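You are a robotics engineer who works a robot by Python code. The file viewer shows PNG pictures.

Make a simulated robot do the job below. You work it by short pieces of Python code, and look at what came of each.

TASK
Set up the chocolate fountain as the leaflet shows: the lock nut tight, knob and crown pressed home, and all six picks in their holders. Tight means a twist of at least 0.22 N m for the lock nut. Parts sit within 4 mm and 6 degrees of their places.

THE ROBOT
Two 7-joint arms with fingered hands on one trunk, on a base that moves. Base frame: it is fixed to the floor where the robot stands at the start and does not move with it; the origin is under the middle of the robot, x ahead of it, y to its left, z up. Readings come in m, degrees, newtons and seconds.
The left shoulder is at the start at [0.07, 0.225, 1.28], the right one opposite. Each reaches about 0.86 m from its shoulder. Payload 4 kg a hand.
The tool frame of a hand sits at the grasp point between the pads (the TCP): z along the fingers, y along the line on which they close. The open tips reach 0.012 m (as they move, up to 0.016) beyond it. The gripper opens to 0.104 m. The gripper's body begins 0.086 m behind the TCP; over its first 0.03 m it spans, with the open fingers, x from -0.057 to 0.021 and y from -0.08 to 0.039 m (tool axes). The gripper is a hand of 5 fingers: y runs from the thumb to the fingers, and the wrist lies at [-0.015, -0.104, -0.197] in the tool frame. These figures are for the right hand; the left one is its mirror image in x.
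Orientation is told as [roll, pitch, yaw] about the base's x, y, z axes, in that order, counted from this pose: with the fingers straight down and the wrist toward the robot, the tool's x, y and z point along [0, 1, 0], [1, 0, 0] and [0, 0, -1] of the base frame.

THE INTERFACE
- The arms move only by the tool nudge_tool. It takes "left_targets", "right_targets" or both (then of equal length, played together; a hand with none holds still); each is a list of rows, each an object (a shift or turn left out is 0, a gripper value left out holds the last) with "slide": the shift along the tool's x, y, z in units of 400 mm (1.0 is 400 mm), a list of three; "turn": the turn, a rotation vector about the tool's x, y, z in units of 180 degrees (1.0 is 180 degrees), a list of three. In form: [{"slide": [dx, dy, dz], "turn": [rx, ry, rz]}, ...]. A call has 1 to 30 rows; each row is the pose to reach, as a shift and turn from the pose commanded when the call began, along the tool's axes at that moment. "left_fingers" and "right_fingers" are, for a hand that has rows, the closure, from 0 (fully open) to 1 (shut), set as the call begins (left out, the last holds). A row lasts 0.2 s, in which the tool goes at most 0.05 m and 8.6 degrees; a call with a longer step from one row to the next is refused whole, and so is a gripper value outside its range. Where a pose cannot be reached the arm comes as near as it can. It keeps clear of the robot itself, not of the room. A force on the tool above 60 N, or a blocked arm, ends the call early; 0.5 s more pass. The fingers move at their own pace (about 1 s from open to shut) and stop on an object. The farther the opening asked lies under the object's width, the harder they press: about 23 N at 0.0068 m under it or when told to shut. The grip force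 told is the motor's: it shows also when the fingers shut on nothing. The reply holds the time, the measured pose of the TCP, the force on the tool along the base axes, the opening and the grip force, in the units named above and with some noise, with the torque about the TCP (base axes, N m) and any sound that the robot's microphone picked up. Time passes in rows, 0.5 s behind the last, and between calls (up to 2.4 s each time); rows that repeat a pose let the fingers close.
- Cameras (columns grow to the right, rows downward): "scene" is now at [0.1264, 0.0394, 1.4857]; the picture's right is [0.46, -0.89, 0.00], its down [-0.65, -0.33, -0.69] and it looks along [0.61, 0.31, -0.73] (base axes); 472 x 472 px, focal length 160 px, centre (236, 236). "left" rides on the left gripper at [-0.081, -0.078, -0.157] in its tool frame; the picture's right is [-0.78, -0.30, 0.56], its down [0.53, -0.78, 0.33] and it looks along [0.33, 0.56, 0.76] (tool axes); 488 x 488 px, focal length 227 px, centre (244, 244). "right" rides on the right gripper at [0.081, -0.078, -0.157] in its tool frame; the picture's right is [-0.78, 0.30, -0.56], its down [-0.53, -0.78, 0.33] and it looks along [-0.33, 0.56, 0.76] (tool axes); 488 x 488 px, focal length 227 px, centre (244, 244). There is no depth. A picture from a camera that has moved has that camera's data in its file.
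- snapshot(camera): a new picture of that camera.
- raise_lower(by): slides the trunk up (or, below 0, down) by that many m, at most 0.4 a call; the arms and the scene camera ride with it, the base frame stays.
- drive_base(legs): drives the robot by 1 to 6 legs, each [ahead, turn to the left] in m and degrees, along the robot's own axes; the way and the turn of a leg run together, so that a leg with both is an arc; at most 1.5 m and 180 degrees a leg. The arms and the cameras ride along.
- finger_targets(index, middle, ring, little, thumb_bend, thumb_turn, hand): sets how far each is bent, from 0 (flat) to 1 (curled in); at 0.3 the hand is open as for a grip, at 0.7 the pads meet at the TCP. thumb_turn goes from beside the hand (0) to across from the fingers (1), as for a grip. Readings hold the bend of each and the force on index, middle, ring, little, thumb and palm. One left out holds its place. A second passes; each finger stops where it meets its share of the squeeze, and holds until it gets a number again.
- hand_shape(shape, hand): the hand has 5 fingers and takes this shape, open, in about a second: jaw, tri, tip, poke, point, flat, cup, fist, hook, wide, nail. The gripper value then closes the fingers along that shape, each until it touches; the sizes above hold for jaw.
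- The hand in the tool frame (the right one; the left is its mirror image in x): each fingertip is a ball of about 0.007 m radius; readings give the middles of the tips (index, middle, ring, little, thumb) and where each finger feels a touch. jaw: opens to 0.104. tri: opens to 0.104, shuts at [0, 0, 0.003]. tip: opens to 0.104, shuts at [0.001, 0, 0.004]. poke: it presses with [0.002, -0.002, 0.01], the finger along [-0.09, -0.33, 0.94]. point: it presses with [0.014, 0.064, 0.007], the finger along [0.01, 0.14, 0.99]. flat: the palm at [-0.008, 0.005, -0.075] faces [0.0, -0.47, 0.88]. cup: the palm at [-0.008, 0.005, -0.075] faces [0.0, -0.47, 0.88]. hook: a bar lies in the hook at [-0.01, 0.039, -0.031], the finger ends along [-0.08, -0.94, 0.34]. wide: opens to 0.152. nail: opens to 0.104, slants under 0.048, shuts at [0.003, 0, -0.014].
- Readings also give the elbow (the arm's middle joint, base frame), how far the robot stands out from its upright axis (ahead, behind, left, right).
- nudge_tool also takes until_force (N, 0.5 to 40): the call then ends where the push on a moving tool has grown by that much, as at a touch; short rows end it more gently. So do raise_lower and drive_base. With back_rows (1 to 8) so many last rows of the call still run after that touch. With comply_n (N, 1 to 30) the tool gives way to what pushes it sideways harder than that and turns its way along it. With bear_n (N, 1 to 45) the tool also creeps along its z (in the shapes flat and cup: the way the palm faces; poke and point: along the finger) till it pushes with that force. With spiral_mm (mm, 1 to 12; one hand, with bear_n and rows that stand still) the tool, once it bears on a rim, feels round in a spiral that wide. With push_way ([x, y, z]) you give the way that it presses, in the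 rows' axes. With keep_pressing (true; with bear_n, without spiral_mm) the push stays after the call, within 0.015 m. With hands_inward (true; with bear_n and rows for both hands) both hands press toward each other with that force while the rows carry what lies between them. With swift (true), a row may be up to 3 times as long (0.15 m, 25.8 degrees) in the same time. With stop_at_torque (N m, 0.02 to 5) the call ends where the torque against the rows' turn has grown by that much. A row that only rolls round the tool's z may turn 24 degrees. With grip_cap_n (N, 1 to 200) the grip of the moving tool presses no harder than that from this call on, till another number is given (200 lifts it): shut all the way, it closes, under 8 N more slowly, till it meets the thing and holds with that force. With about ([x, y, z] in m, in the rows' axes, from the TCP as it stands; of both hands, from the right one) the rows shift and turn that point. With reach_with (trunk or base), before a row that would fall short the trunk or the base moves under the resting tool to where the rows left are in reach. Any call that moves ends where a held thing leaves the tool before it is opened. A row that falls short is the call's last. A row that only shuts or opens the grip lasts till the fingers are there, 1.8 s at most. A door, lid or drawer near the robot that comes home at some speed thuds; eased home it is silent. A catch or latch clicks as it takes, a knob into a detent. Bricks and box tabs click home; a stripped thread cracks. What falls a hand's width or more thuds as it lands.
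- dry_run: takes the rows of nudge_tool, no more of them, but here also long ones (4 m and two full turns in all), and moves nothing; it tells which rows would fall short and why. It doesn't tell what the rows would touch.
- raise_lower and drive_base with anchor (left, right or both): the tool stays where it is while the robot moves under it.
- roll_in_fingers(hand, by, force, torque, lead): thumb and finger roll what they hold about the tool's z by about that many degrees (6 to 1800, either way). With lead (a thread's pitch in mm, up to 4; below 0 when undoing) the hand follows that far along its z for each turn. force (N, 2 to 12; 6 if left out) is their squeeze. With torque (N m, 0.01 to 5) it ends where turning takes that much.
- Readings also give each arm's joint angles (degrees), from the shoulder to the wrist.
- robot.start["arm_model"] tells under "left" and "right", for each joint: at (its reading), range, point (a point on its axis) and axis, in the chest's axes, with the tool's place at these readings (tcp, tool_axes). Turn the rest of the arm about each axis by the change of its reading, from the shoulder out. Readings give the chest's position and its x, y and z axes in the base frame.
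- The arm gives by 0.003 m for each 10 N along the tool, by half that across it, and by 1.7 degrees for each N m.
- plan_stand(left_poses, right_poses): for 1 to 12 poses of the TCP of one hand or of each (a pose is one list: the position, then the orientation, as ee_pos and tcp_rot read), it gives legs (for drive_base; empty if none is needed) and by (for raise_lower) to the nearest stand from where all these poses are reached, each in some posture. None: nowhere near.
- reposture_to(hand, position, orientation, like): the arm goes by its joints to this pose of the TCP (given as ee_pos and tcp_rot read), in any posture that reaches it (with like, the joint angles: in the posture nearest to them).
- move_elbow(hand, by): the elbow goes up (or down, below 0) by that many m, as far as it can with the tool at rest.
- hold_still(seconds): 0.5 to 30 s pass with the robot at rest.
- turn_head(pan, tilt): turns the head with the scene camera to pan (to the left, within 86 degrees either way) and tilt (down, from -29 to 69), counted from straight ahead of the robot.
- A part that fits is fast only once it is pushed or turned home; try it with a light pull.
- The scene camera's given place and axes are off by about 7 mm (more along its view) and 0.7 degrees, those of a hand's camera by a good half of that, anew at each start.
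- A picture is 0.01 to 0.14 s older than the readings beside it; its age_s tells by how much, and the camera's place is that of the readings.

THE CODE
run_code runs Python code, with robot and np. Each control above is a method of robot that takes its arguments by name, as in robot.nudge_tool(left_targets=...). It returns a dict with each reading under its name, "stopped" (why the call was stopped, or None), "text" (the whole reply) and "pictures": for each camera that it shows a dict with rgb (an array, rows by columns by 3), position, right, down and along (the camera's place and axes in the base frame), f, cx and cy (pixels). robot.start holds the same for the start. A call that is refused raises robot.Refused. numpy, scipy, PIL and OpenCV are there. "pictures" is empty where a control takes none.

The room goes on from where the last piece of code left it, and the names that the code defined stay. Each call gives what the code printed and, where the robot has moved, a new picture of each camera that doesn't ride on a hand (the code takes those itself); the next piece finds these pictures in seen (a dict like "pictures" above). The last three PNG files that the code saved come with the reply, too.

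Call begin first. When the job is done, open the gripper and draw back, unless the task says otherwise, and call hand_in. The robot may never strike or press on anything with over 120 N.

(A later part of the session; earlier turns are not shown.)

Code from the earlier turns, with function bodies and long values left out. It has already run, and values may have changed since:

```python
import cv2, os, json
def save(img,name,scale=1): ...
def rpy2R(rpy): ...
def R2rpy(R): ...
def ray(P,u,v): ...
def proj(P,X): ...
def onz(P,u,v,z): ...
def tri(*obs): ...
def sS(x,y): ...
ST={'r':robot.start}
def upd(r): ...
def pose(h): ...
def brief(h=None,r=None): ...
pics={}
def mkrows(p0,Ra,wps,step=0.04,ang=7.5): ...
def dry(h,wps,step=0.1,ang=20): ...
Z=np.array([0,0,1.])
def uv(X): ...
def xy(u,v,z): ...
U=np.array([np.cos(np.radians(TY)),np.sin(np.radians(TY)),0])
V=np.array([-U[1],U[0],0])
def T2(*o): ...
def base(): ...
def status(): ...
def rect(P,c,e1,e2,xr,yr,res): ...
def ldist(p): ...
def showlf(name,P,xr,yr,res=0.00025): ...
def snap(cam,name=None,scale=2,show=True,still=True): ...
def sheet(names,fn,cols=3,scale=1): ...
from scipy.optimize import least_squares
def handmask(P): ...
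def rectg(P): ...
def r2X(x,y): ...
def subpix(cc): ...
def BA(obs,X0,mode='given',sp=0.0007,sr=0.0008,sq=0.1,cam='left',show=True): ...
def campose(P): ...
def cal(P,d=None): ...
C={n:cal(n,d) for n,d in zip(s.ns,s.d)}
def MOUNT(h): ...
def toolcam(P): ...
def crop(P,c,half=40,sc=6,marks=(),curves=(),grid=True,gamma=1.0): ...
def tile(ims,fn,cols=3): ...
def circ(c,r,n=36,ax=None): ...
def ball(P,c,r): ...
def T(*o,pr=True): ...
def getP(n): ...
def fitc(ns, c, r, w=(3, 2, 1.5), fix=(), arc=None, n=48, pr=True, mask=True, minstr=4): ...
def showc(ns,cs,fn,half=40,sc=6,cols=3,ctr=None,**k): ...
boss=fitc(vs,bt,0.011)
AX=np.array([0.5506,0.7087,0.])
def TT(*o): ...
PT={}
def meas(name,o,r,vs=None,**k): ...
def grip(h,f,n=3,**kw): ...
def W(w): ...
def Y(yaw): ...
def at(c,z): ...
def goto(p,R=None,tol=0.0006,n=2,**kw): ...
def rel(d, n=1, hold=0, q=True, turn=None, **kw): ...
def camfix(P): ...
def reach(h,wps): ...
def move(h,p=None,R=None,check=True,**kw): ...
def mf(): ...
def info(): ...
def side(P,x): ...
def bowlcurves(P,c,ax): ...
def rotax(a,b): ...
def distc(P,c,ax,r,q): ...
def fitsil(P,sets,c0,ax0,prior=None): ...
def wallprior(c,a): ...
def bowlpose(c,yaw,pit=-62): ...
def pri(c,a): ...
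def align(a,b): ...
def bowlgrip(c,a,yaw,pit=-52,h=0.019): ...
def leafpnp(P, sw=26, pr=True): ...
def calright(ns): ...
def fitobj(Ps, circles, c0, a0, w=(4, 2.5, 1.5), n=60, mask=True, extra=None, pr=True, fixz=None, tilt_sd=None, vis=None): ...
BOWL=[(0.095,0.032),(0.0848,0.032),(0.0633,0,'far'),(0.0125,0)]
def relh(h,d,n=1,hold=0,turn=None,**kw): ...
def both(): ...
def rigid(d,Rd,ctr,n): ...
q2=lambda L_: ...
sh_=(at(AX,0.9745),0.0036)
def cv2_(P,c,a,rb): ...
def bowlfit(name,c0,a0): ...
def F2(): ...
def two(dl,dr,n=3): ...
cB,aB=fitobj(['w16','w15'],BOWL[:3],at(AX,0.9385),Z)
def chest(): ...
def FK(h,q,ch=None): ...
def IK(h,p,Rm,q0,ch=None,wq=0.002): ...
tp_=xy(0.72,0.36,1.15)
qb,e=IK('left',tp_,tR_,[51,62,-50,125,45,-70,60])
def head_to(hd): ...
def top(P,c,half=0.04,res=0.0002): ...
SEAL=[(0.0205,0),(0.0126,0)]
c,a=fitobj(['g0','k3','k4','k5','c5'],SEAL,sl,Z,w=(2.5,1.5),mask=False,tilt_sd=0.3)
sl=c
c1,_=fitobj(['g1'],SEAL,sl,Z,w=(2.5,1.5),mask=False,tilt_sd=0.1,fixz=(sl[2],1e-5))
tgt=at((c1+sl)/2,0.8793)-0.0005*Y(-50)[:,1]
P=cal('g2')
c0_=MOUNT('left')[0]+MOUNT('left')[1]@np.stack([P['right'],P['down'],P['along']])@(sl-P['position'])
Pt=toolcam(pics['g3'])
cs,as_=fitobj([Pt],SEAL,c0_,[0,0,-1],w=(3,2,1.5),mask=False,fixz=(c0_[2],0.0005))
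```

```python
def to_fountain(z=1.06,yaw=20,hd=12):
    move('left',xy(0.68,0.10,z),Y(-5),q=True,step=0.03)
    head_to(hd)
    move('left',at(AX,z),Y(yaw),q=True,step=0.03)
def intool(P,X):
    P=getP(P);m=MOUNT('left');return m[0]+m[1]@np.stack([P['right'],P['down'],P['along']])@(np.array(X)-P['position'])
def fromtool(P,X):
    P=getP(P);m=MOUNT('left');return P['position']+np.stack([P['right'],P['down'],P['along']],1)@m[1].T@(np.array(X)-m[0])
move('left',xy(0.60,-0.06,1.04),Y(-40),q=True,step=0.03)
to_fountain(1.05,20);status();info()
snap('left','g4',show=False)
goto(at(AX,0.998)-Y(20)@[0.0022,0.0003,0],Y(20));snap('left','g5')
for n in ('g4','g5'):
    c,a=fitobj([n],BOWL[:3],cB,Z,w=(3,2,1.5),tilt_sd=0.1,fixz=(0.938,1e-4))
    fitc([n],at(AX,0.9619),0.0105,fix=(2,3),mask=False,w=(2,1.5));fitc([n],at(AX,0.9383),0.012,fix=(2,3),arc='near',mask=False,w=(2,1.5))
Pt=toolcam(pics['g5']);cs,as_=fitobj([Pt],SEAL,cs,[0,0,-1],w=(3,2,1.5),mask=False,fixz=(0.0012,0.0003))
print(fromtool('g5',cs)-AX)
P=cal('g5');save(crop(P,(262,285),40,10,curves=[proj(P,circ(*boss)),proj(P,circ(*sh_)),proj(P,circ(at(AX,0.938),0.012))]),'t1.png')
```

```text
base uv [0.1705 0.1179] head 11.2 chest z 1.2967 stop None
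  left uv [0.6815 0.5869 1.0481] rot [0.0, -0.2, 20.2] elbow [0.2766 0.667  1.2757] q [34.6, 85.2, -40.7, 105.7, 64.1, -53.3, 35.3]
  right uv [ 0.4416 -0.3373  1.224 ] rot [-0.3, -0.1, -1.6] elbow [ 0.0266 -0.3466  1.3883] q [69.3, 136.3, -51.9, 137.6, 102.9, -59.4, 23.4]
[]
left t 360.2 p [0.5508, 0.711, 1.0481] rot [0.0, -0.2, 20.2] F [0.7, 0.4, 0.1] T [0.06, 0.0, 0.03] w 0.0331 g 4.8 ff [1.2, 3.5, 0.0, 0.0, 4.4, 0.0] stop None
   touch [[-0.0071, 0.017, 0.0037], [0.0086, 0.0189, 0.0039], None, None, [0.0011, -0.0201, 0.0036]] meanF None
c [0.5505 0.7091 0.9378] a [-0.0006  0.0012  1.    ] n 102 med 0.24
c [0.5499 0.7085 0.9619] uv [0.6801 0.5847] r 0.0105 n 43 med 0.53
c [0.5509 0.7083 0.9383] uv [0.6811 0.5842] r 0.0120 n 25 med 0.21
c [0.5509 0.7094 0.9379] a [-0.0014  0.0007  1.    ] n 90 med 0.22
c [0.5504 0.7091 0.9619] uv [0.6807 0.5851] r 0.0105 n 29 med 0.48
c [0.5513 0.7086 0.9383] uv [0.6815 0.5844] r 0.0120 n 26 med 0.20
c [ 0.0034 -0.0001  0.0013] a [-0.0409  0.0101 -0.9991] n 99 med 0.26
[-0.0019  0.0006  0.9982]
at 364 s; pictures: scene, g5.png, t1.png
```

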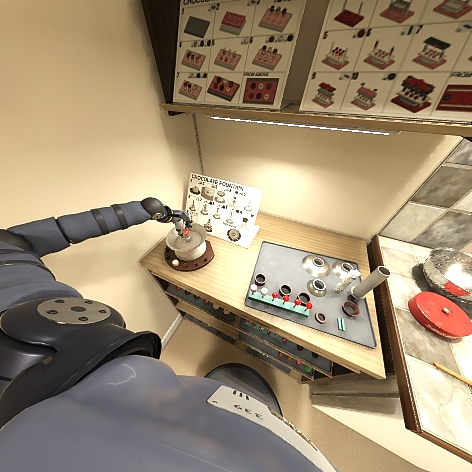

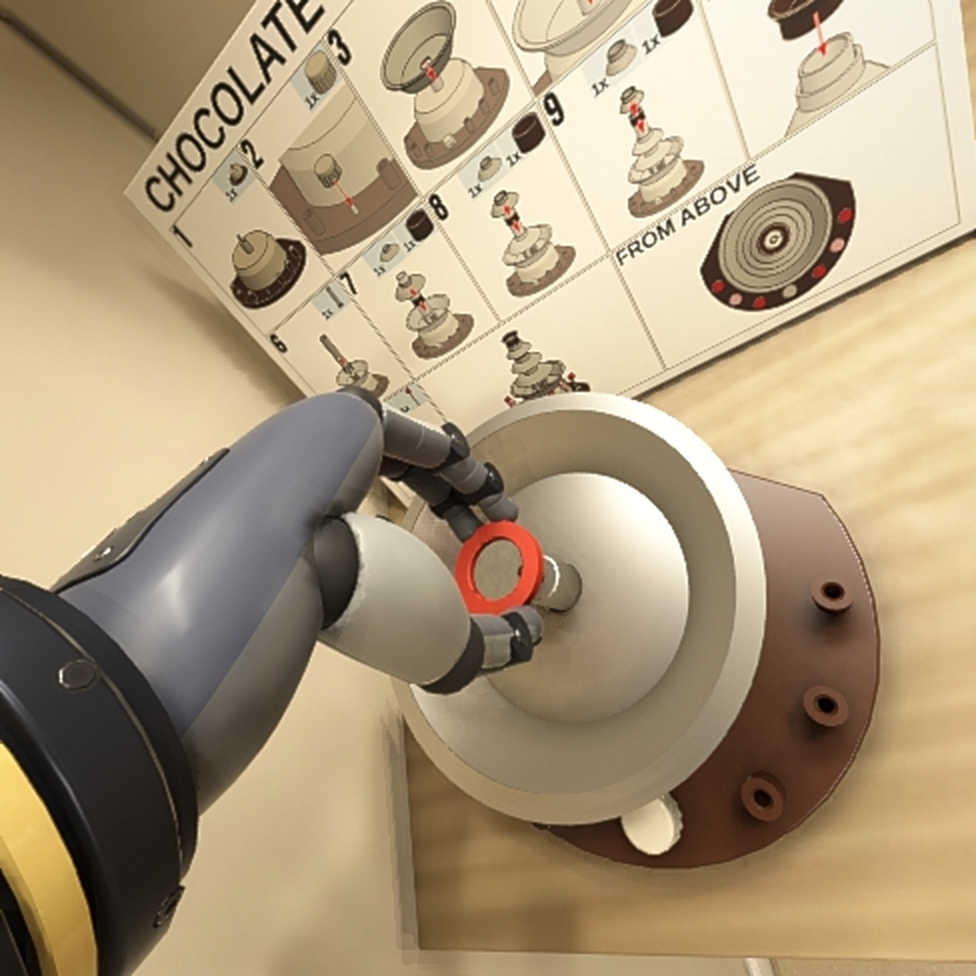

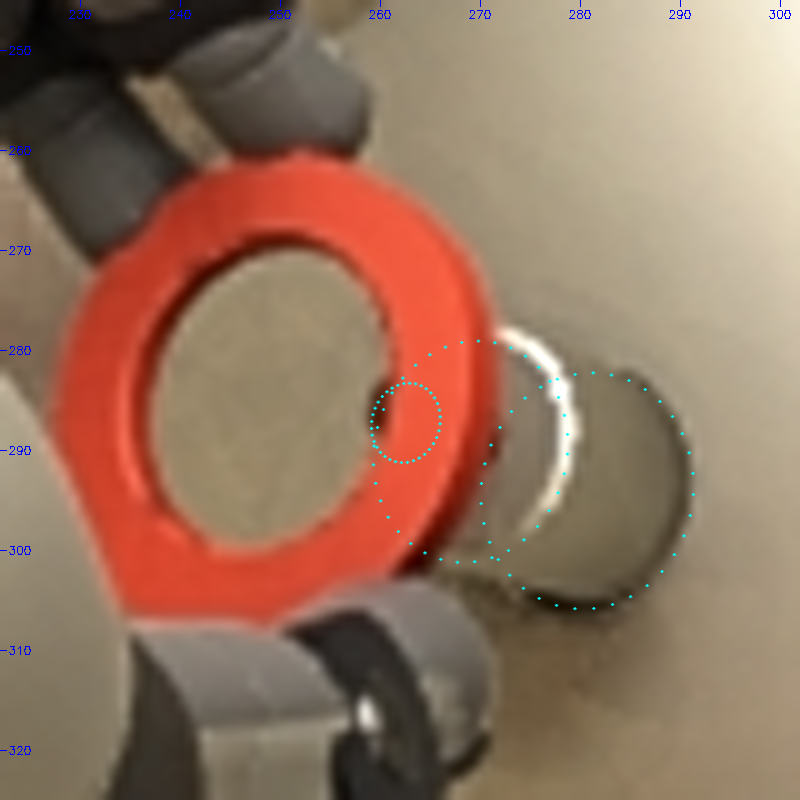

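```python
rel([0.0016,-0.0005,-0.030],6,until_force=2);info()
def sealchk(n):
    global cs,as_
    snap('left',n,show=False)
    cb_,_=fitobj([n],BOWL[:3],cB,Z,w=(3,2,1.5),tilt_sd=0.1,fixz=(0.938,1e-4))
    s_,_=fitc([n],at(AX,0.9745),0.0036,fix=(2,3),mask=False,w=(2,1.2),arc='far')
    Pt=toolcam(pics[n]);cs,as_=fitobj([Pt],SEAL,cs,[0,0,-1],w=(3,2,1.5),mask=False,fixz=(0.001,0.0003))
    X=fromtool(n,cs);print('ring-AX',X-AX,'ring-shaft',X-s_)
    P=cal(n);save(crop(P,(255,285),35,12,curves=[proj(P,circ(*boss)),proj(P,circ(*sh_))]),'t1.png')
sealchk('g6')
```

```text
[]
left t 365.6 p [0.5532, 0.7031, 0.97] rot [0.1, -0.2, 20.2] F [0.2, 0.3, -0.9] T [0.02, 0.01, 0.02] w 0.0327 g 4.5 ff [1.4, 3.1, 0.1, 0.0, 4.1, 0.0] stop None
   touch [[-0.0071, 0.0164, 0.0041], [0.0077, 0.0189, 0.0034], None, None, [0.001, -0.0198, 0.0033]] meanF None
c [0.5502 0.709  0.9378] a [-0.0005  0.0009  1.    ] n 80 med 0.20
c [0.5506 0.7091 0.9745] uv [0.6809 0.5851] r 0.0036 n 27 med 0.16
c [ 0.0034 -0.      0.001 ] a [ 0.019  -0.0004 -0.9998] n 96 med 0.23
ring-AX [ 0.0012 -0.0026  0.9692] ring-shaft [ 0.0012 -0.0031 -0.0053]
at 366 s; pictures: scene, t1.png
```

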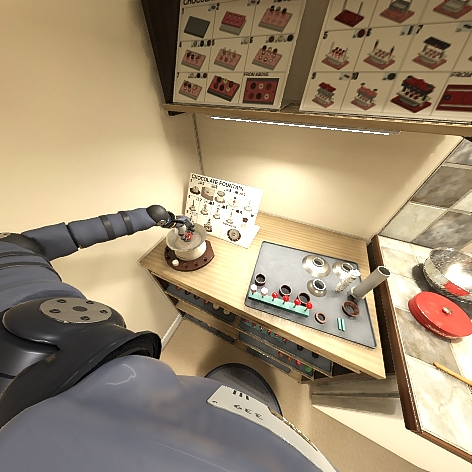

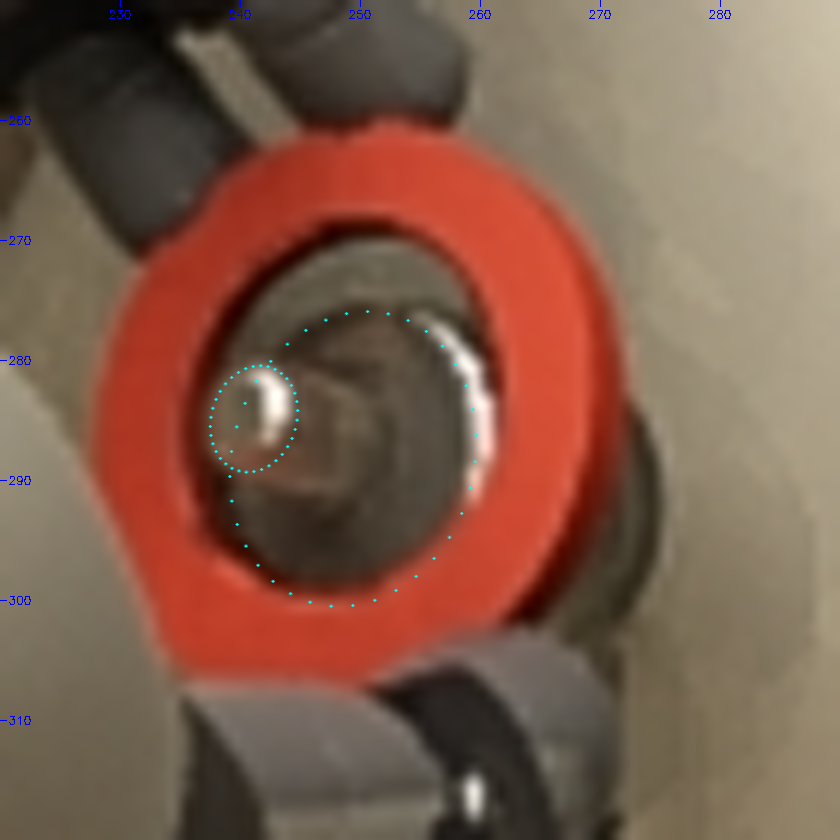

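```python
rel([-0.0012,0.0028,-0.002],2);info();sealchk('g7')
```

```text
[]
left t 366.8 p [0.5516, 0.7066, 0.9678] rot [0.2, -0.2, 20.2] F [-0.5, 0.6, -0.7] T [0.0, 0.0, 0.02] w 0.0327 g 5.0 ff [1.2, 3.0, 0.1, 0.1, 4.2, 0.1] stop None
   touch [[-0.0072, 0.017, 0.0042], [0.0077, 0.0195, 0.0044], None, None, [0.0012, -0.0197, 0.0035]] meanF None
c [0.5496 0.7093 0.9379] a [-0.0011 -0.0001  1.    ] n 80 med 0.23
c [0.5502 0.7095 0.9745] uv [0.6806 0.5856] r 0.0036 n 26 med 0.20
c [ 0.0034 -0.0001  0.001 ] a [ 0.0154 -0.0084 -0.9998] n 101 med 0.25
ring-AX [-0.0007  0.0009  0.9672] ring-shaft [-0.0003  0.     -0.0073]
at 367 s; pictures: scene, t1.png
```

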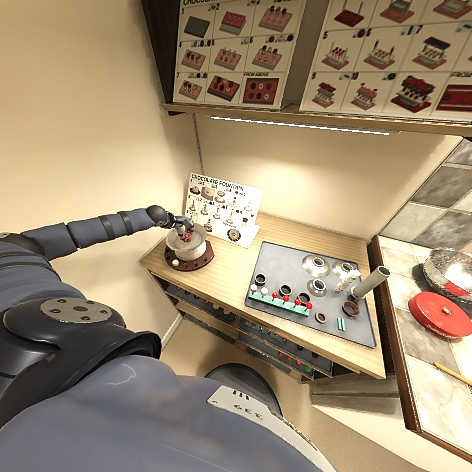

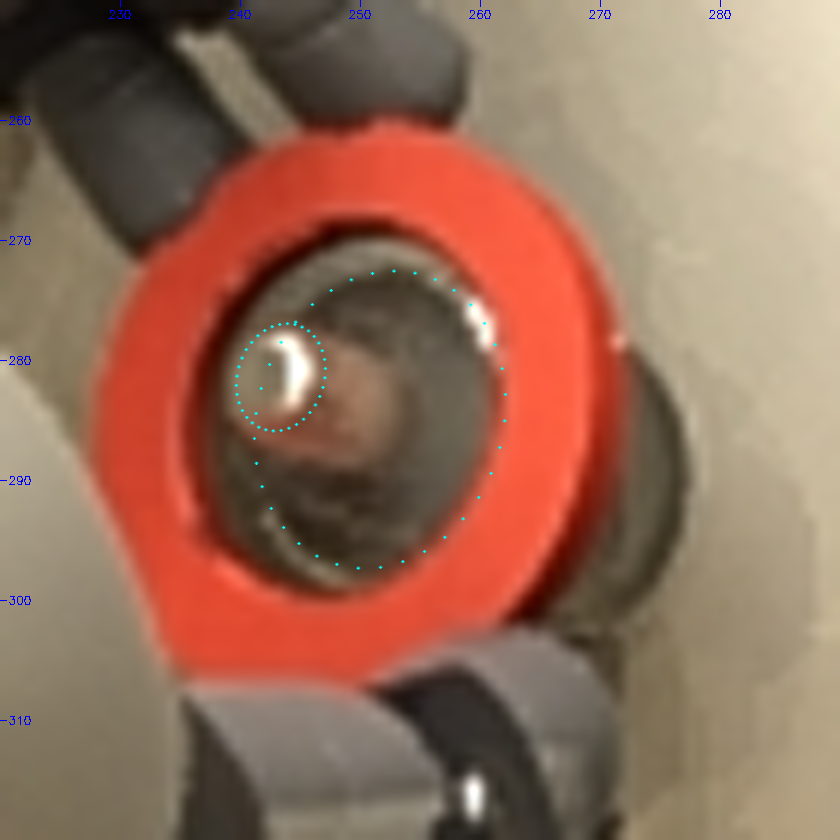

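```python
rel([0.0003,0,-0.008],8,until_force=1.5);info();sealchk('g8')
```

```text
[]
left t 369.2 p [0.5516, 0.7055, 0.9605] rot [0.1, -0.2, 20.2] F [0.4, -0.7, 0.5] T [0.01, -0.02, 0.02] w 0.0327 g 4.6 ff [1.3, 3.1, 0.0, 0.0, 4.1, 0.1] stop None
   touch [[-0.0077, 0.0166, 0.0042], [0.0082, 0.0185, 0.0037], None, None, [0.0013, -0.0209, 0.0037]] meanF None
c [0.5507 0.7088 0.938 ] a [-0.0011 -0.0007  1.    ] n 78 med 0.23
c [0.5512 0.7089 0.9745] uv [0.6815 0.5847] r 0.0036 n 26 med 0.19
c [ 0.0035 -0.0001  0.001 ] a [ 0.0149 -0.0153 -0.9998] n 97 med 0.32
ring-AX [-0.0002  0.0007  0.9594] ring-shaft [-0.0008  0.0005 -0.0151]
at 370 s; pictures: scene, t1.png
```

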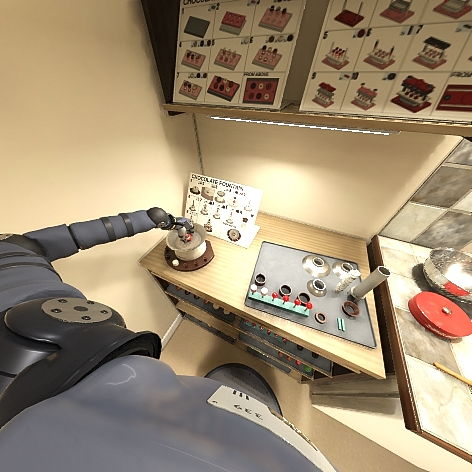

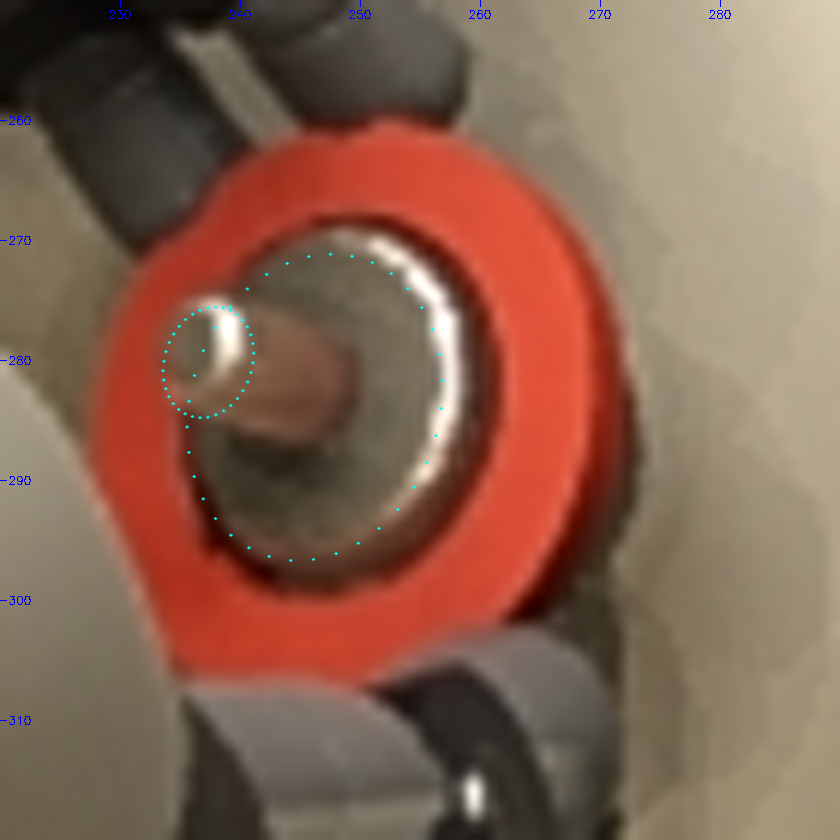

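```python
rel([0,0,-0.011],11,until_force=2);info()
grip('left',W(0.05),3);info()
rel([0,0,0.07],7);snap('left','g9')
c,a=fitobj(['g9'],SEAL[:1],at(AX,0.942),Z,w=(3,2,1.5),mask=False,tilt_sd=0.5)
fitc(['g9'],at(AX,0.942),0.0205,fix=(0,1,3),mask=False)
P=cal('g9');save(crop(P,proj(P,c),35,12,curves=[proj(P,circ(at(AX,0.942),0.0205)),proj(P,circ(*boss))]),'t1.png')
```

```text
["stopped in row 11 (left hand): the force on the tool changed by as much as was asked; the commanded pose now lies on the row's line, as far along as the tool got"]
left t 372.7 p [0.5519, 0.7064, 0.9514] rot [0.1, -0.2, 20.2] F [1.2, -0.9, 1.7] T [-0.03, 0.01, -0.01] w 0.0317 g 5.3 ff [2.0, 3.4, 0.1, 0.1, 5.8, 0.0] stop stopped in row 11 (left hand): the force on the tool changed by as much as was asked; the commanded pose now lies on the row's line, as far along as the tool got
   touch [[-0.0072, 0.0185, 0.0043], [0.0079, 0.0193, 0.0041], None, None, [0.0008, -0.0215, 0.0053]] meanF None
[]
left t 374.2 p [0.5504, 0.7065, 0.9514] rot [0.1, -0.2, 20.2] F [-0.1, -0.4, 0.4] T [0.0, 0.02, -0.02] w 0.0508 g 0.0 ff [0.0, 0.0, 0.1, 0.1, 0.1, 0.0] stop None
   touch None meanF [0.49, -0.35, 0.27]
c [0.552  0.711  0.9384] a [0.0051 0.0009 1.    ] n 59 med 0.18
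c [0.5506 0.7087 0.9421] uv [0.6808 0.5847] r 0.0205 n 44 med 0.28
at 377 s; pictures: scene, g9.png, t1.png
```

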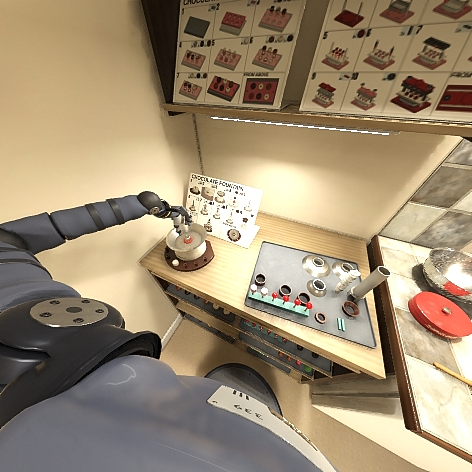

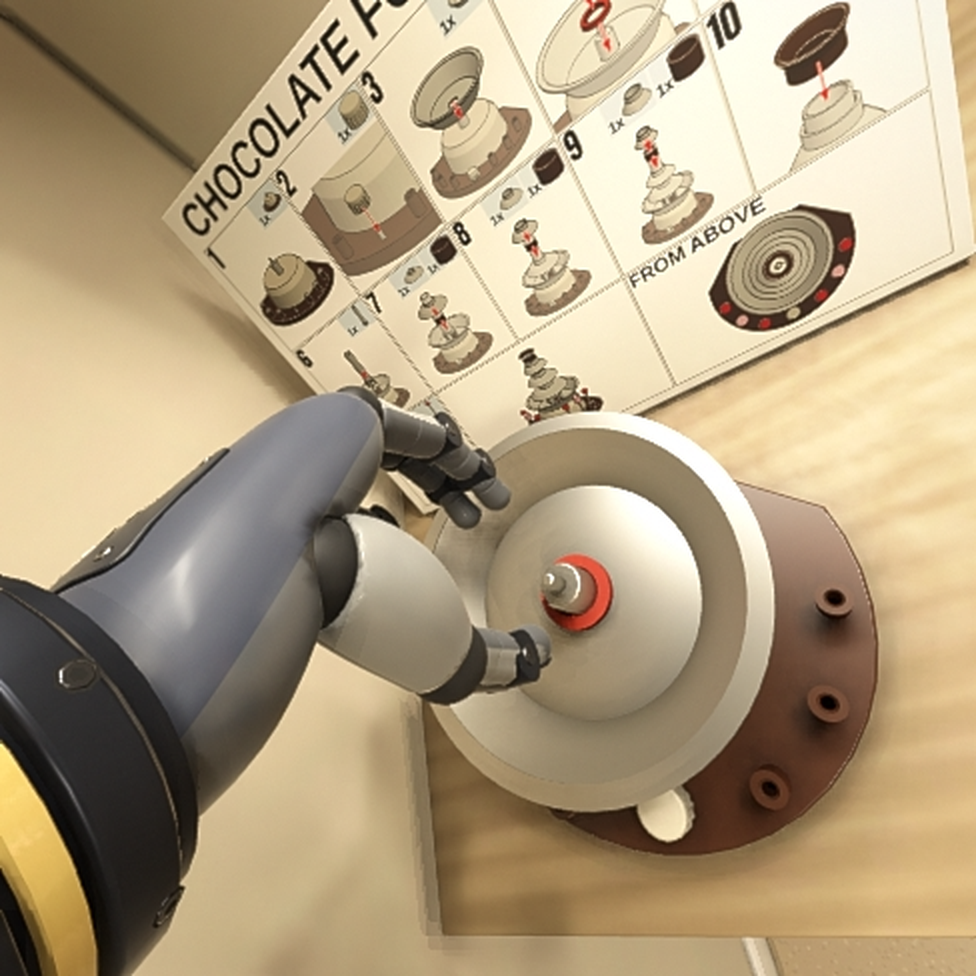

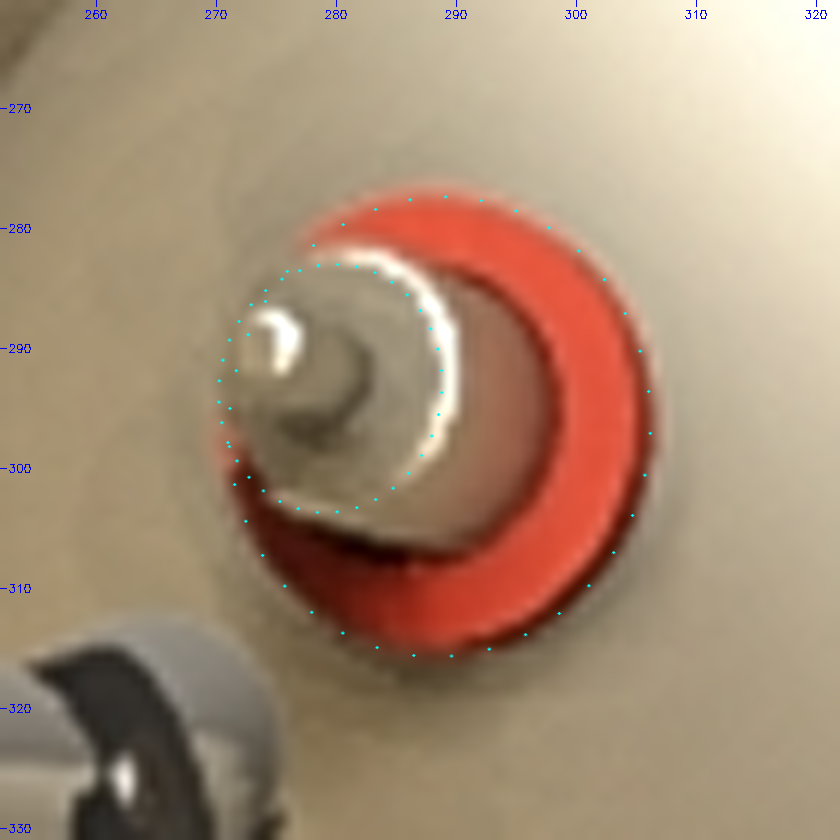

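```python
PK=[TT(('c0',889,801),('c1',622,676),('c2',724,920),('c4',530,950)),TT(('c1',681,636),('c2',765,864),('c0',972,752)),
 TT(('c1',749,596),('c2',810,803),('c3',764,963),('c4',561,877),('c5',464,972)),TT(('c1',818,551),('c2',853,745),('c3',786,887),('c4',584,811),('c5',484,881)),
 TT(('c1',894,501),('c2',895,686),('c3',807,812),('c4',605,748),('c5',502,796)),TT(('c2',938,625),('c3',827,740),('c4',626,686),('c5',519,716))]
for p in PK: print(p,uv(p))
stem=[TT(('c4',570,916),('c5',600,1000))]
for o in [[('c4',592,857),('c5',515,935)],[('c4',611,797),('c5',530,855)],[('c4',631,741),('c5',545,782)],[('c4',649,687),('c5',559,712)]]: print('stem foot',TT(*o))
print('rack',TT(('c3',807,703),('c4',637,660),('c5',542,682)),TT(('c3',858,723),('c4',676,678),('c5',590,695)))
au=TT(('c2',808,280),('c3',628,438),('c4',480,425),('a2',663,203));print('auger top',au,uv(au))
print('auger foot',TT(('c1',938,235),('c2',812,405),('c3',682,508),('c4',565,490)))
tile([crop(cal(n),proj(cal(n),at(au,0.94)),60,5,gamma=1.3) for n in ('w0','w2','c1')]+[crop(cal(n),proj(cal(n),at(PK[4],0.92)),60,5) for n in ('c5','k1','g0')],'t1.png',3)
```

```text
[0.5284 0.3261 0.9128] [0.5828 0.2142 0.9128]
[0.5382 0.2884 0.9348] [0.5849 0.1753 0.9348]
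[0.5505 0.2471 0.9343] [0.5887 0.1324 0.9343]
[0.5621 0.209  0.9345] [0.5925 0.0927 0.9345]
[0.574  0.171  0.9349] [0.5966 0.0531 0.9349]
[0.5862 0.1326 0.935 ] [0.6008 0.0131 0.935 ]
stem foot [0.55   0.2493 0.8845]
stem foot [0.5628 0.2104 0.8844]
stem foot [0.5737 0.171  0.8863]
stem foot [0.5866 0.1335 0.883 ]
rack [0.6032 0.1236 0.8885] [0.5775 0.1155 0.8741]
auger top [0.7531 0.0475 1.0168] [ 0.7475 -0.1036  1.0168]
auger foot [0.7529 0.0498 0.8662]
at 377 s; pictures: t1.png
```

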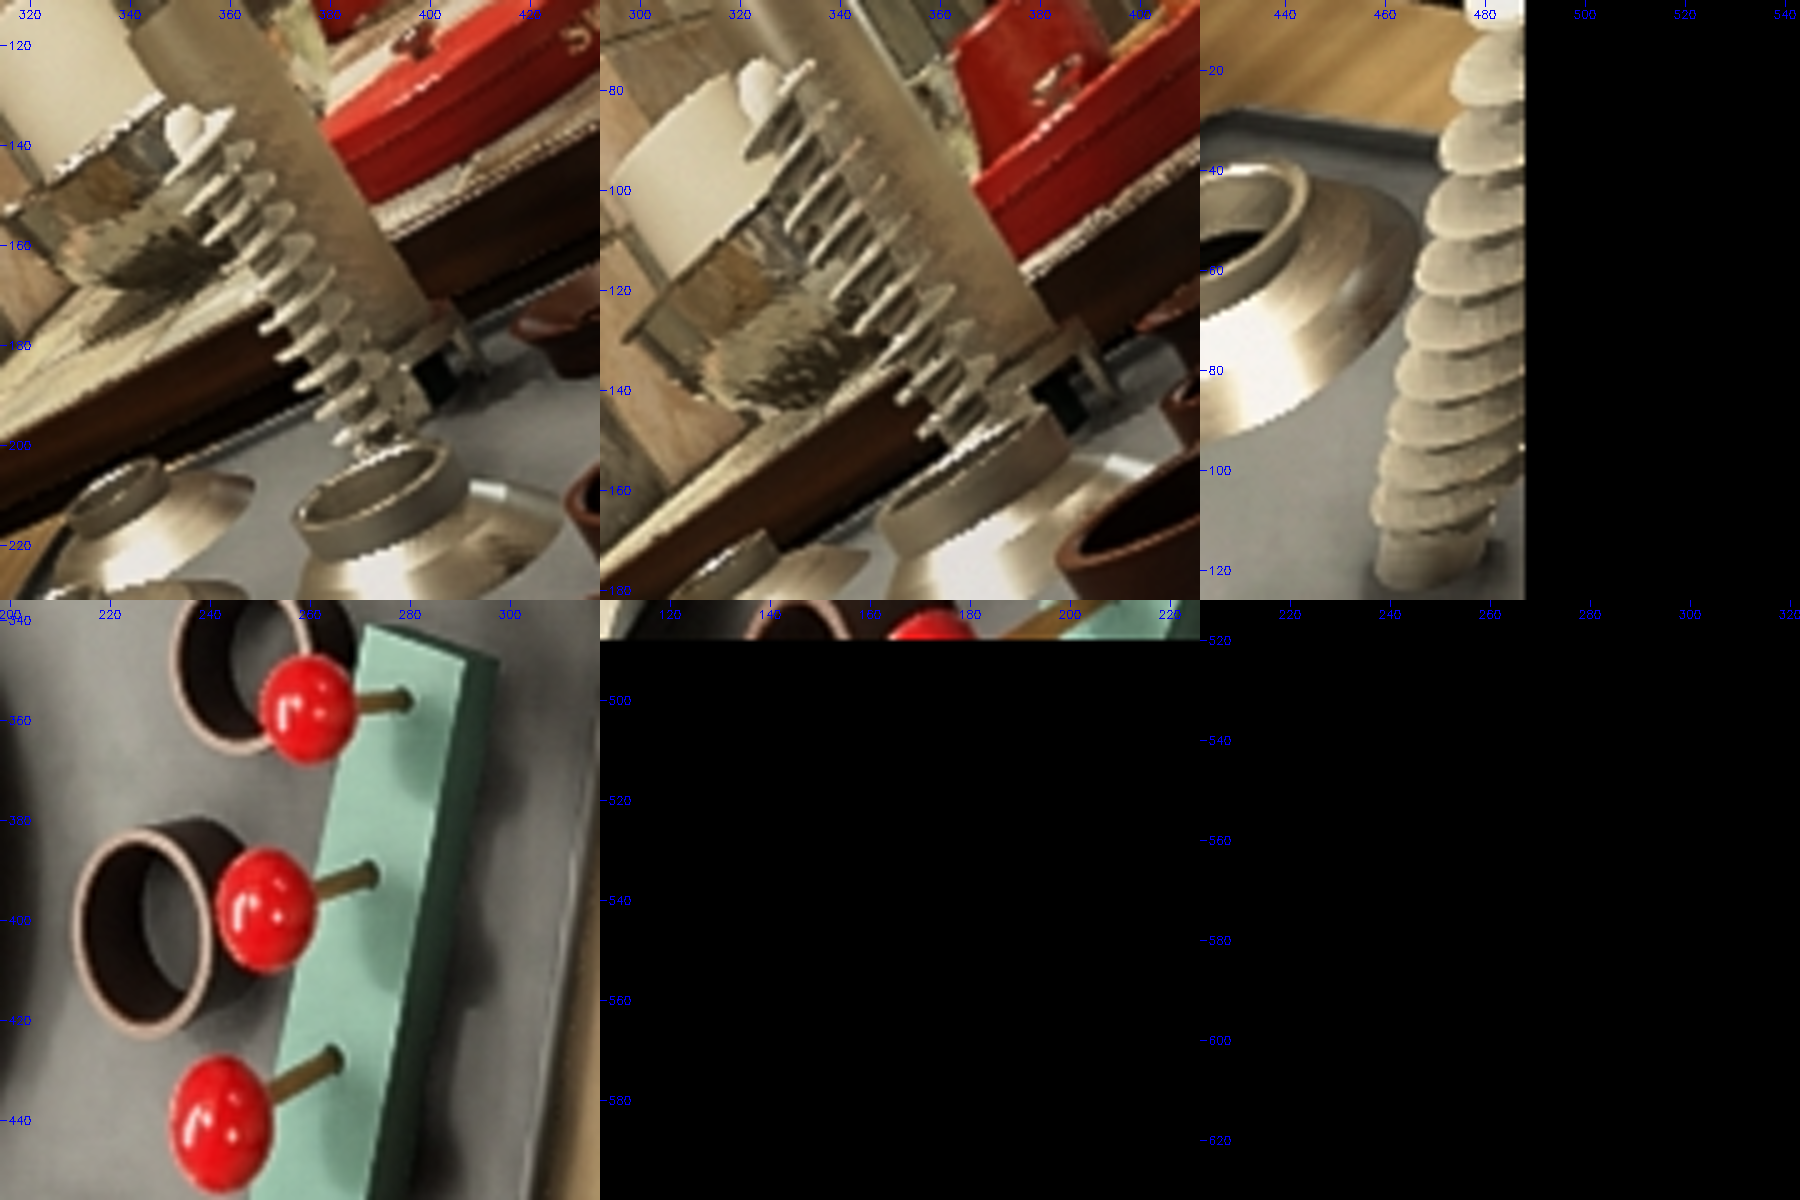

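```python
def to_tray(z=1.06,hd=-9):
    move('left',xy(0.68,0.30,z),Y(5),q=True)
    head_to(hd)
NUT=[(0.0192,0),(0.0128,0)]
nt=PT['nut'][0];yaw=-20
rel([0,0,0.04],2)
to_tray()
move('left',at(nt,1.02),Y(yaw),f=W(0.05),q=True)
goto(at(nt,0.93),Y(yaw));snap('left','n0');status()
c1,_=fitobj(['n0'],NUT,nt,Z,w=(2.5,1.5),mask=False,tilt_sd=0.1,fixz=(0.878,1e-5))
ty=Y(yaw)[:,1];tx=Y(yaw)[:,0]
tgt=at(c1,0.8775)-0.0005*ty-0.002*tx
r=move('left',at(tgt,0.89),Y(yaw),step=0.008,until_force=2,q=True);info()
snap('left','n1')
```

```text
base uv [0.1671 0.115 ] head -8.9 chest z 1.2995 stop None
  left uv [ 0.6064 -0.0461  0.9308] rot [0.1, 0.0, -20.2] elbow [0.5543 0.3239 1.0763] q [43.4, 22.0, -71.9, 111.4, 15.2, -86.0, 64.4]
  right uv [ 0.2685 -0.4038  1.223 ] rot [-0.5, -0.4, -21.5] elbow [-0.1236 -0.2696  1.3927] q [69.4, 136.4, -52.7, 137.9, 102.4, -58.9, 23.5]
c [0.6042 0.0764 0.878 ] a [-0.0002 -0.0001  1.    ] n 122 med 0.22
[]
left t 387.5 p [0.6029, 0.0743, 0.8889] rot [-0.2, -0.3, -19.6] F [0.0, -0.1, 0.3] T [-0.05, 0.02, 0.02] w 0.0507 g 0.0 ff [0.0, 0.0, 0.0, 0.1, 0.1, 0.0] stop None
   touch None meanF None
at 388 s; pictures: scene, n0.png, n1.png
```

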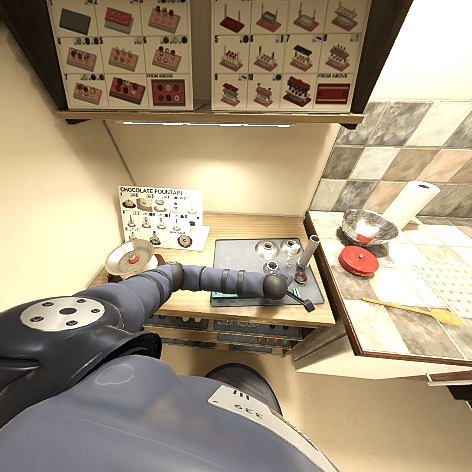

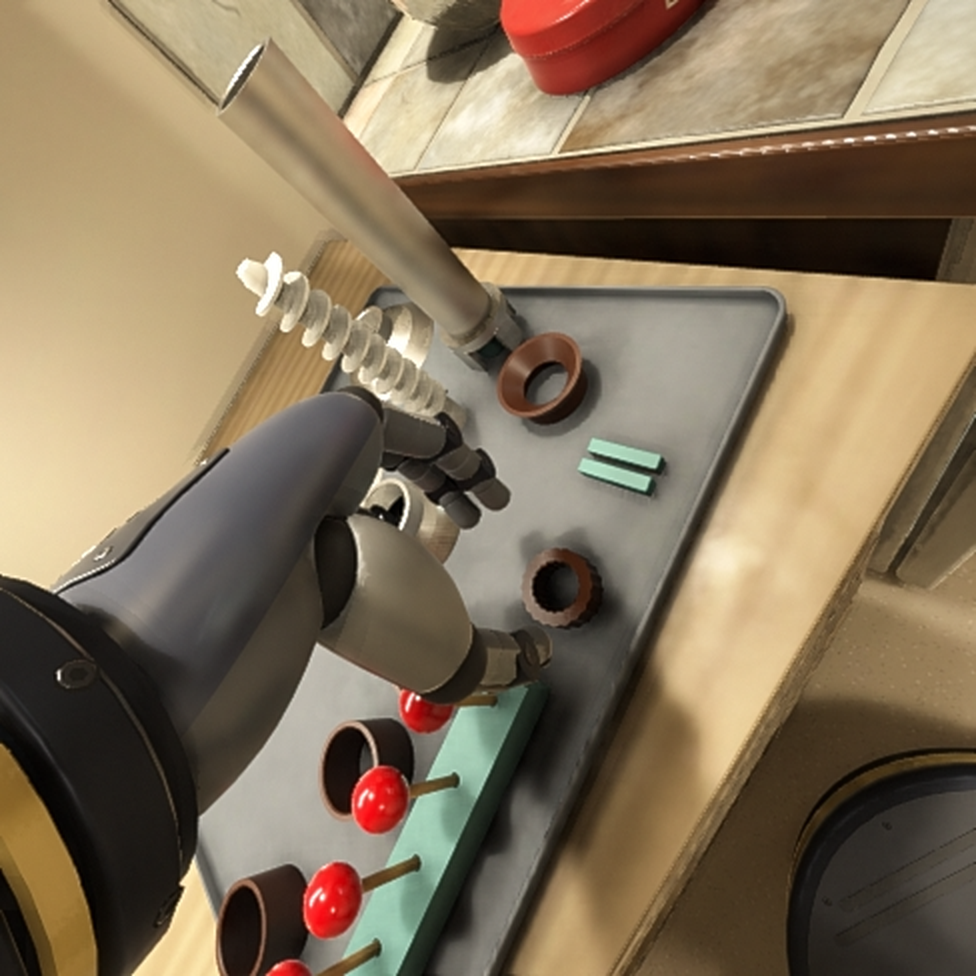

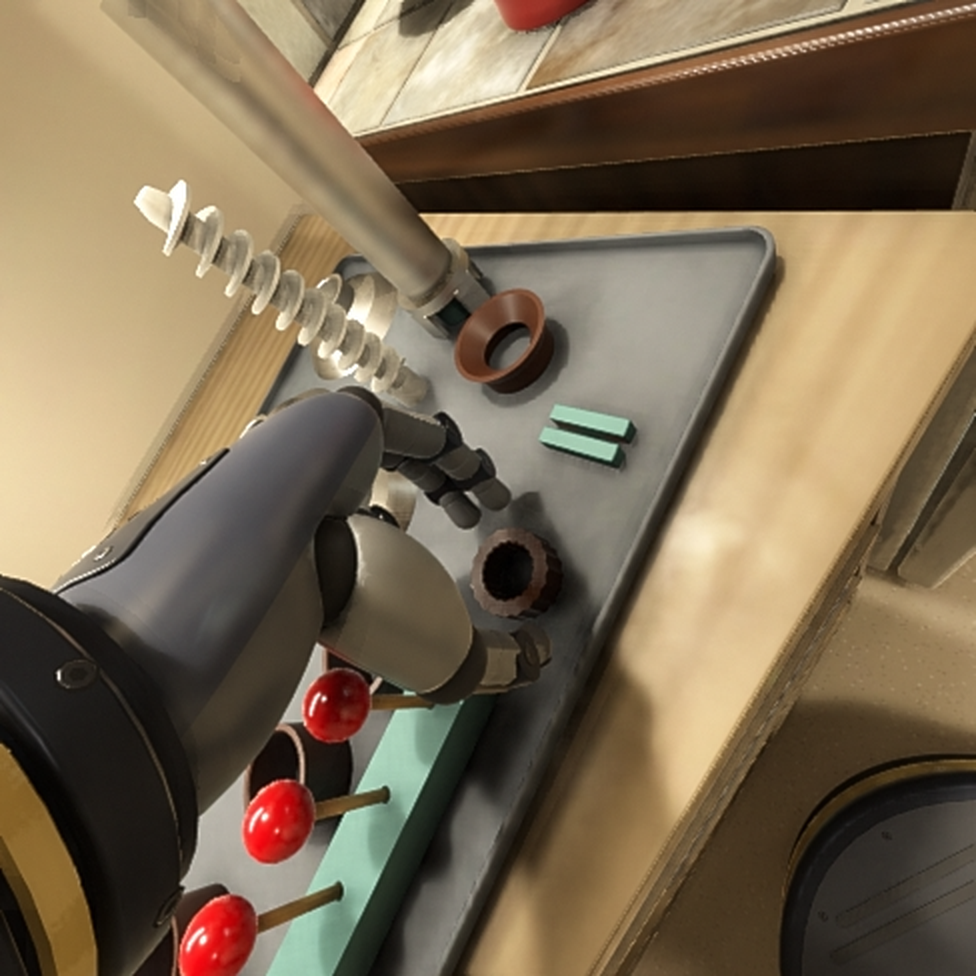

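```python
c1,_=fitobj(['n1'],NUT,nt,Z,w=(2.5,1.5),mask=False,tilt_sd=0.1,fixz=(0.878,1e-5))
ct=intool('n1',c1);print(ct)
d=Y(yaw)@(ct-[0.0024,0.0006,-0.0003]);print(d)
rel(d,4,until_force=2);info()
snap('left','n2',show=False);c1,_=fitobj(['n2'],NUT,nt,Z,w=(2.5,1.5),mask=False,tilt_sd=0.1,fixz=(0.878,1e-5));ct=intool('n2',c1);print(ct)
grip('left',1.0,7,grip_cap_n=20);info()
rel([0,0,0.09],9);snap('left','n3',show=False);info()
Pt=toolcam(pics['n3'])
cs,as_=fitobj([Pt],NUT,ct,[0,0,-1],w=(3,2,1.5),mask=False,fixz=(ct[2],0.0005))
save(crop(Pt,proj(Pt,cs),40,10,curves=[proj(Pt,circ(cs,r,40,as_)) for r,h in NUT]+[proj(Pt,circ(cs-0.0145*as_,0.0195,40,as_))],gamma=0.6),'t1.png')
```

```text
c [0.6045 0.0756 0.878 ] a [-0.0001 -0.0003  1.    ] n 123 med 0.22
[0.0032 0.001  0.0107]
[ 0.0006  0.0007 -0.011 ]
[]
left t 389.2 p [0.6036, 0.0724, 0.8757] rot [-0.2, -0.1, -19.7] F [1.0, 0.4, 1.0] T [-0.01, 0.01, -0.01] w 0.0507 g 0.0 ff [0.1, 0.1, 0.0, 0.0, 0.1, 0.0] stop None
   touch None meanF None
c [0.605  0.0749 0.878 ] a [0.     0.0005 1.    ] n 120 med 0.23
[ 0.0025  0.0001 -0.0016]
[]
left t 392.3 p [0.6036, 0.0724, 0.876] rot [-0.2, -0.2, -19.7] F [1.1, 0.0, -0.2] T [-0.02, -0.02, -0.03] w 0.0278 g 20.1 ff [9.3, 11.2, 0.1, 0.0, 20.0, 0.1] stop None
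   touch [[-0.0069, 0.0191, 0.004], [0.007, 0.0191, 0.0041], None, None, [-0.0003, -0.0184, 0.002]] meanF [-0.16, -0.18, 0.35]
[]
left t 395.0 p [0.6024, 0.073, 0.9671] rot [-0.2, -0.2, -19.7] F [-1.4, 0.9, 0.3] T [-0.01, 0.02, -0.01] w 0.0278 g 19.3 ff [9.7, 10.9, 0.1, 0.0, 19.7, 0.0] stop None
   touch [[-0.0072, 0.0182, 0.0038], [0.0073, 0.0181, 0.0049], None, None, [-0.0012, -0.0184, 0.0027]] meanF [-0.65, 0.04, 0.28]
c [ 0.002   0.0013 -0.0016] a [-0.0189  0.0096 -0.9998] n 111 med 0.23
at 395 s; pictures: scene, t1.png
```

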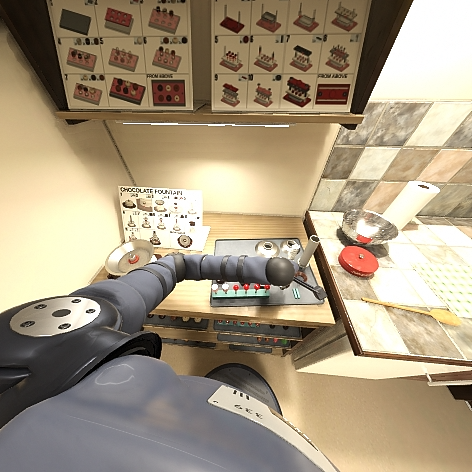

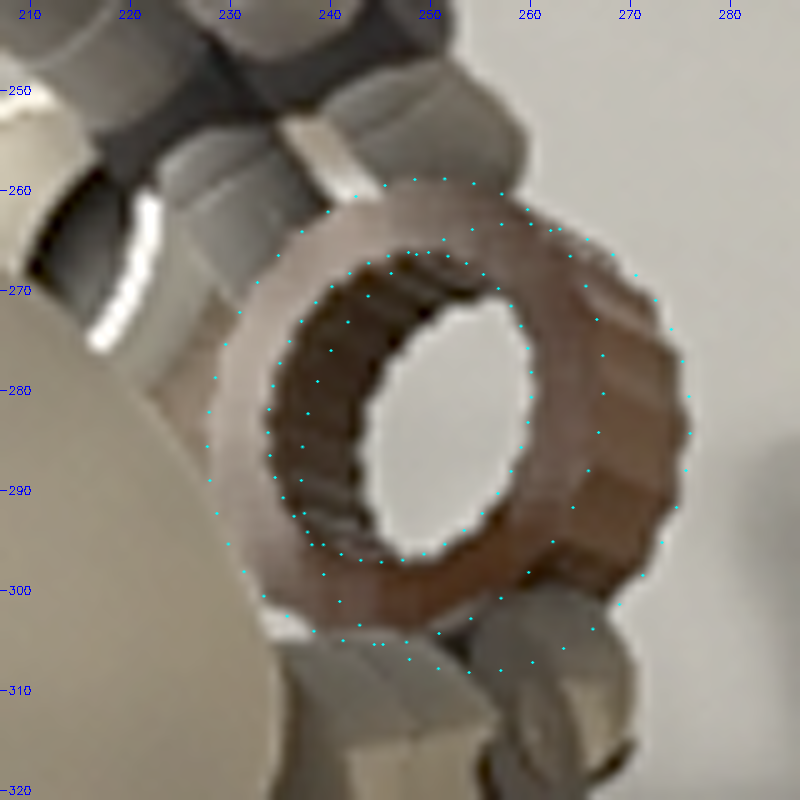

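```python
rel([0,0,0.07],3)
to_fountain(1.05,40)
for yw in (80,100,120): print(yw,reach('left',[(at(AX,1.0),Y(yw)),(at(AX,0.96),Y(yw)),(at(AX,0.96),Y(30)),(at(AX,0.96),Y(-40))]))
yaw=80
goto(at(AX,1.01)-Y(yaw)@[0.002,0.0013,0],Y(yaw));status()
def leafloc(n,pr=True):
    # translation-only correction of a picture's pose from the leaflet
    O,Xs=leafpnp(pics[n],sw=10)
    if len(O)<8: return None
    f=lambda d:np.r_[((proj(cal(n,np.r_[d[:3],d[3:]]),Xs)-O)/0.15).ravel(),d[:3]/0.0005,d[3:]/0.0005]
    s=least_squares(f,np.zeros(6),loss='soft_l1',x_scale=1e-3)
    if pr: print('leaf',len(O),(s.x[:3]*1000).round(2))
    C[n]=cal(n,s.x);return s.x
def chk(n,circles,zt,ztop=None,show=True,mask=False,tsd=None):
    global cs,as_
    snap('left',n,show=False);leafloc(n)
    Pt=toolcam(pics[n]);cs,as_=fitobj([Pt],circles,cs,[0,0,-1],w=(3,2,1.5),mask=mask,fixz=(zt,0.0003),tilt_sd=tsd)
    X=fromtool(n,cs);print('part-AX',((X-AX)[:2]*1000).round(1),'z %.4f'%X[2])
    P=getP(n)
    if show: save(crop(P,(255,285),40,10,curves=[proj(P,circ(*boss)),proj(P,circ(*sh_))]+[proj(Pt,circ(cs+c_[1]*as_,c_[0],30,as_)) for c_ in circles],gamma=0.7),'t1.png')
    return X
X=chk('n4',NUT,-0.0016)
d=at(AX,0.985)-X;rel(d,6);X=chk('n5',NUT,-0.0016);save(pics['n5']['rgb'],'n5.png',2)
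```

```text
80 (True, 'every row is in reach')
100 (True, 'every row is in reach')
120 (True, 'every row is in reach')
base uv [0.1688 0.1165] head 12.9 chest z 1.3011 stop None
  left uv [0.6821 0.5824 1.0093] rot [0.0, 0.3, 80.2] elbow [0.3532 0.6233 1.1697] q [38.9, 59.1, -39.2, 102.0, 30.3, -101.0, 90.8]
  right uv [ 0.4537 -0.3303  1.2239] rot [-0.3, -0.3, 0.1] elbow [ 0.0392 -0.3507  1.3927] q [69.4, 136.4, -52.8, 137.9, 102.3, -58.8, 23.4]
leaf 19 [0.4  0.32 0.77]
c [ 0.0028  0.001  -0.0013] a [ 0.0157  0.0259 -0.9995] n 113 med 0.33
part-AX [ 0.1 -0.3] z 1.0117
leaf 19 [-0.6   0.5  -0.26]
c [ 0.003   0.0003 -0.0013] a [-0.0022  0.0289 -0.9996] n 113 med 0.37
part-AX [ 1.8 -0.5] z 0.9852
at 408 s; pictures: scene, t1.png, n5.png
```

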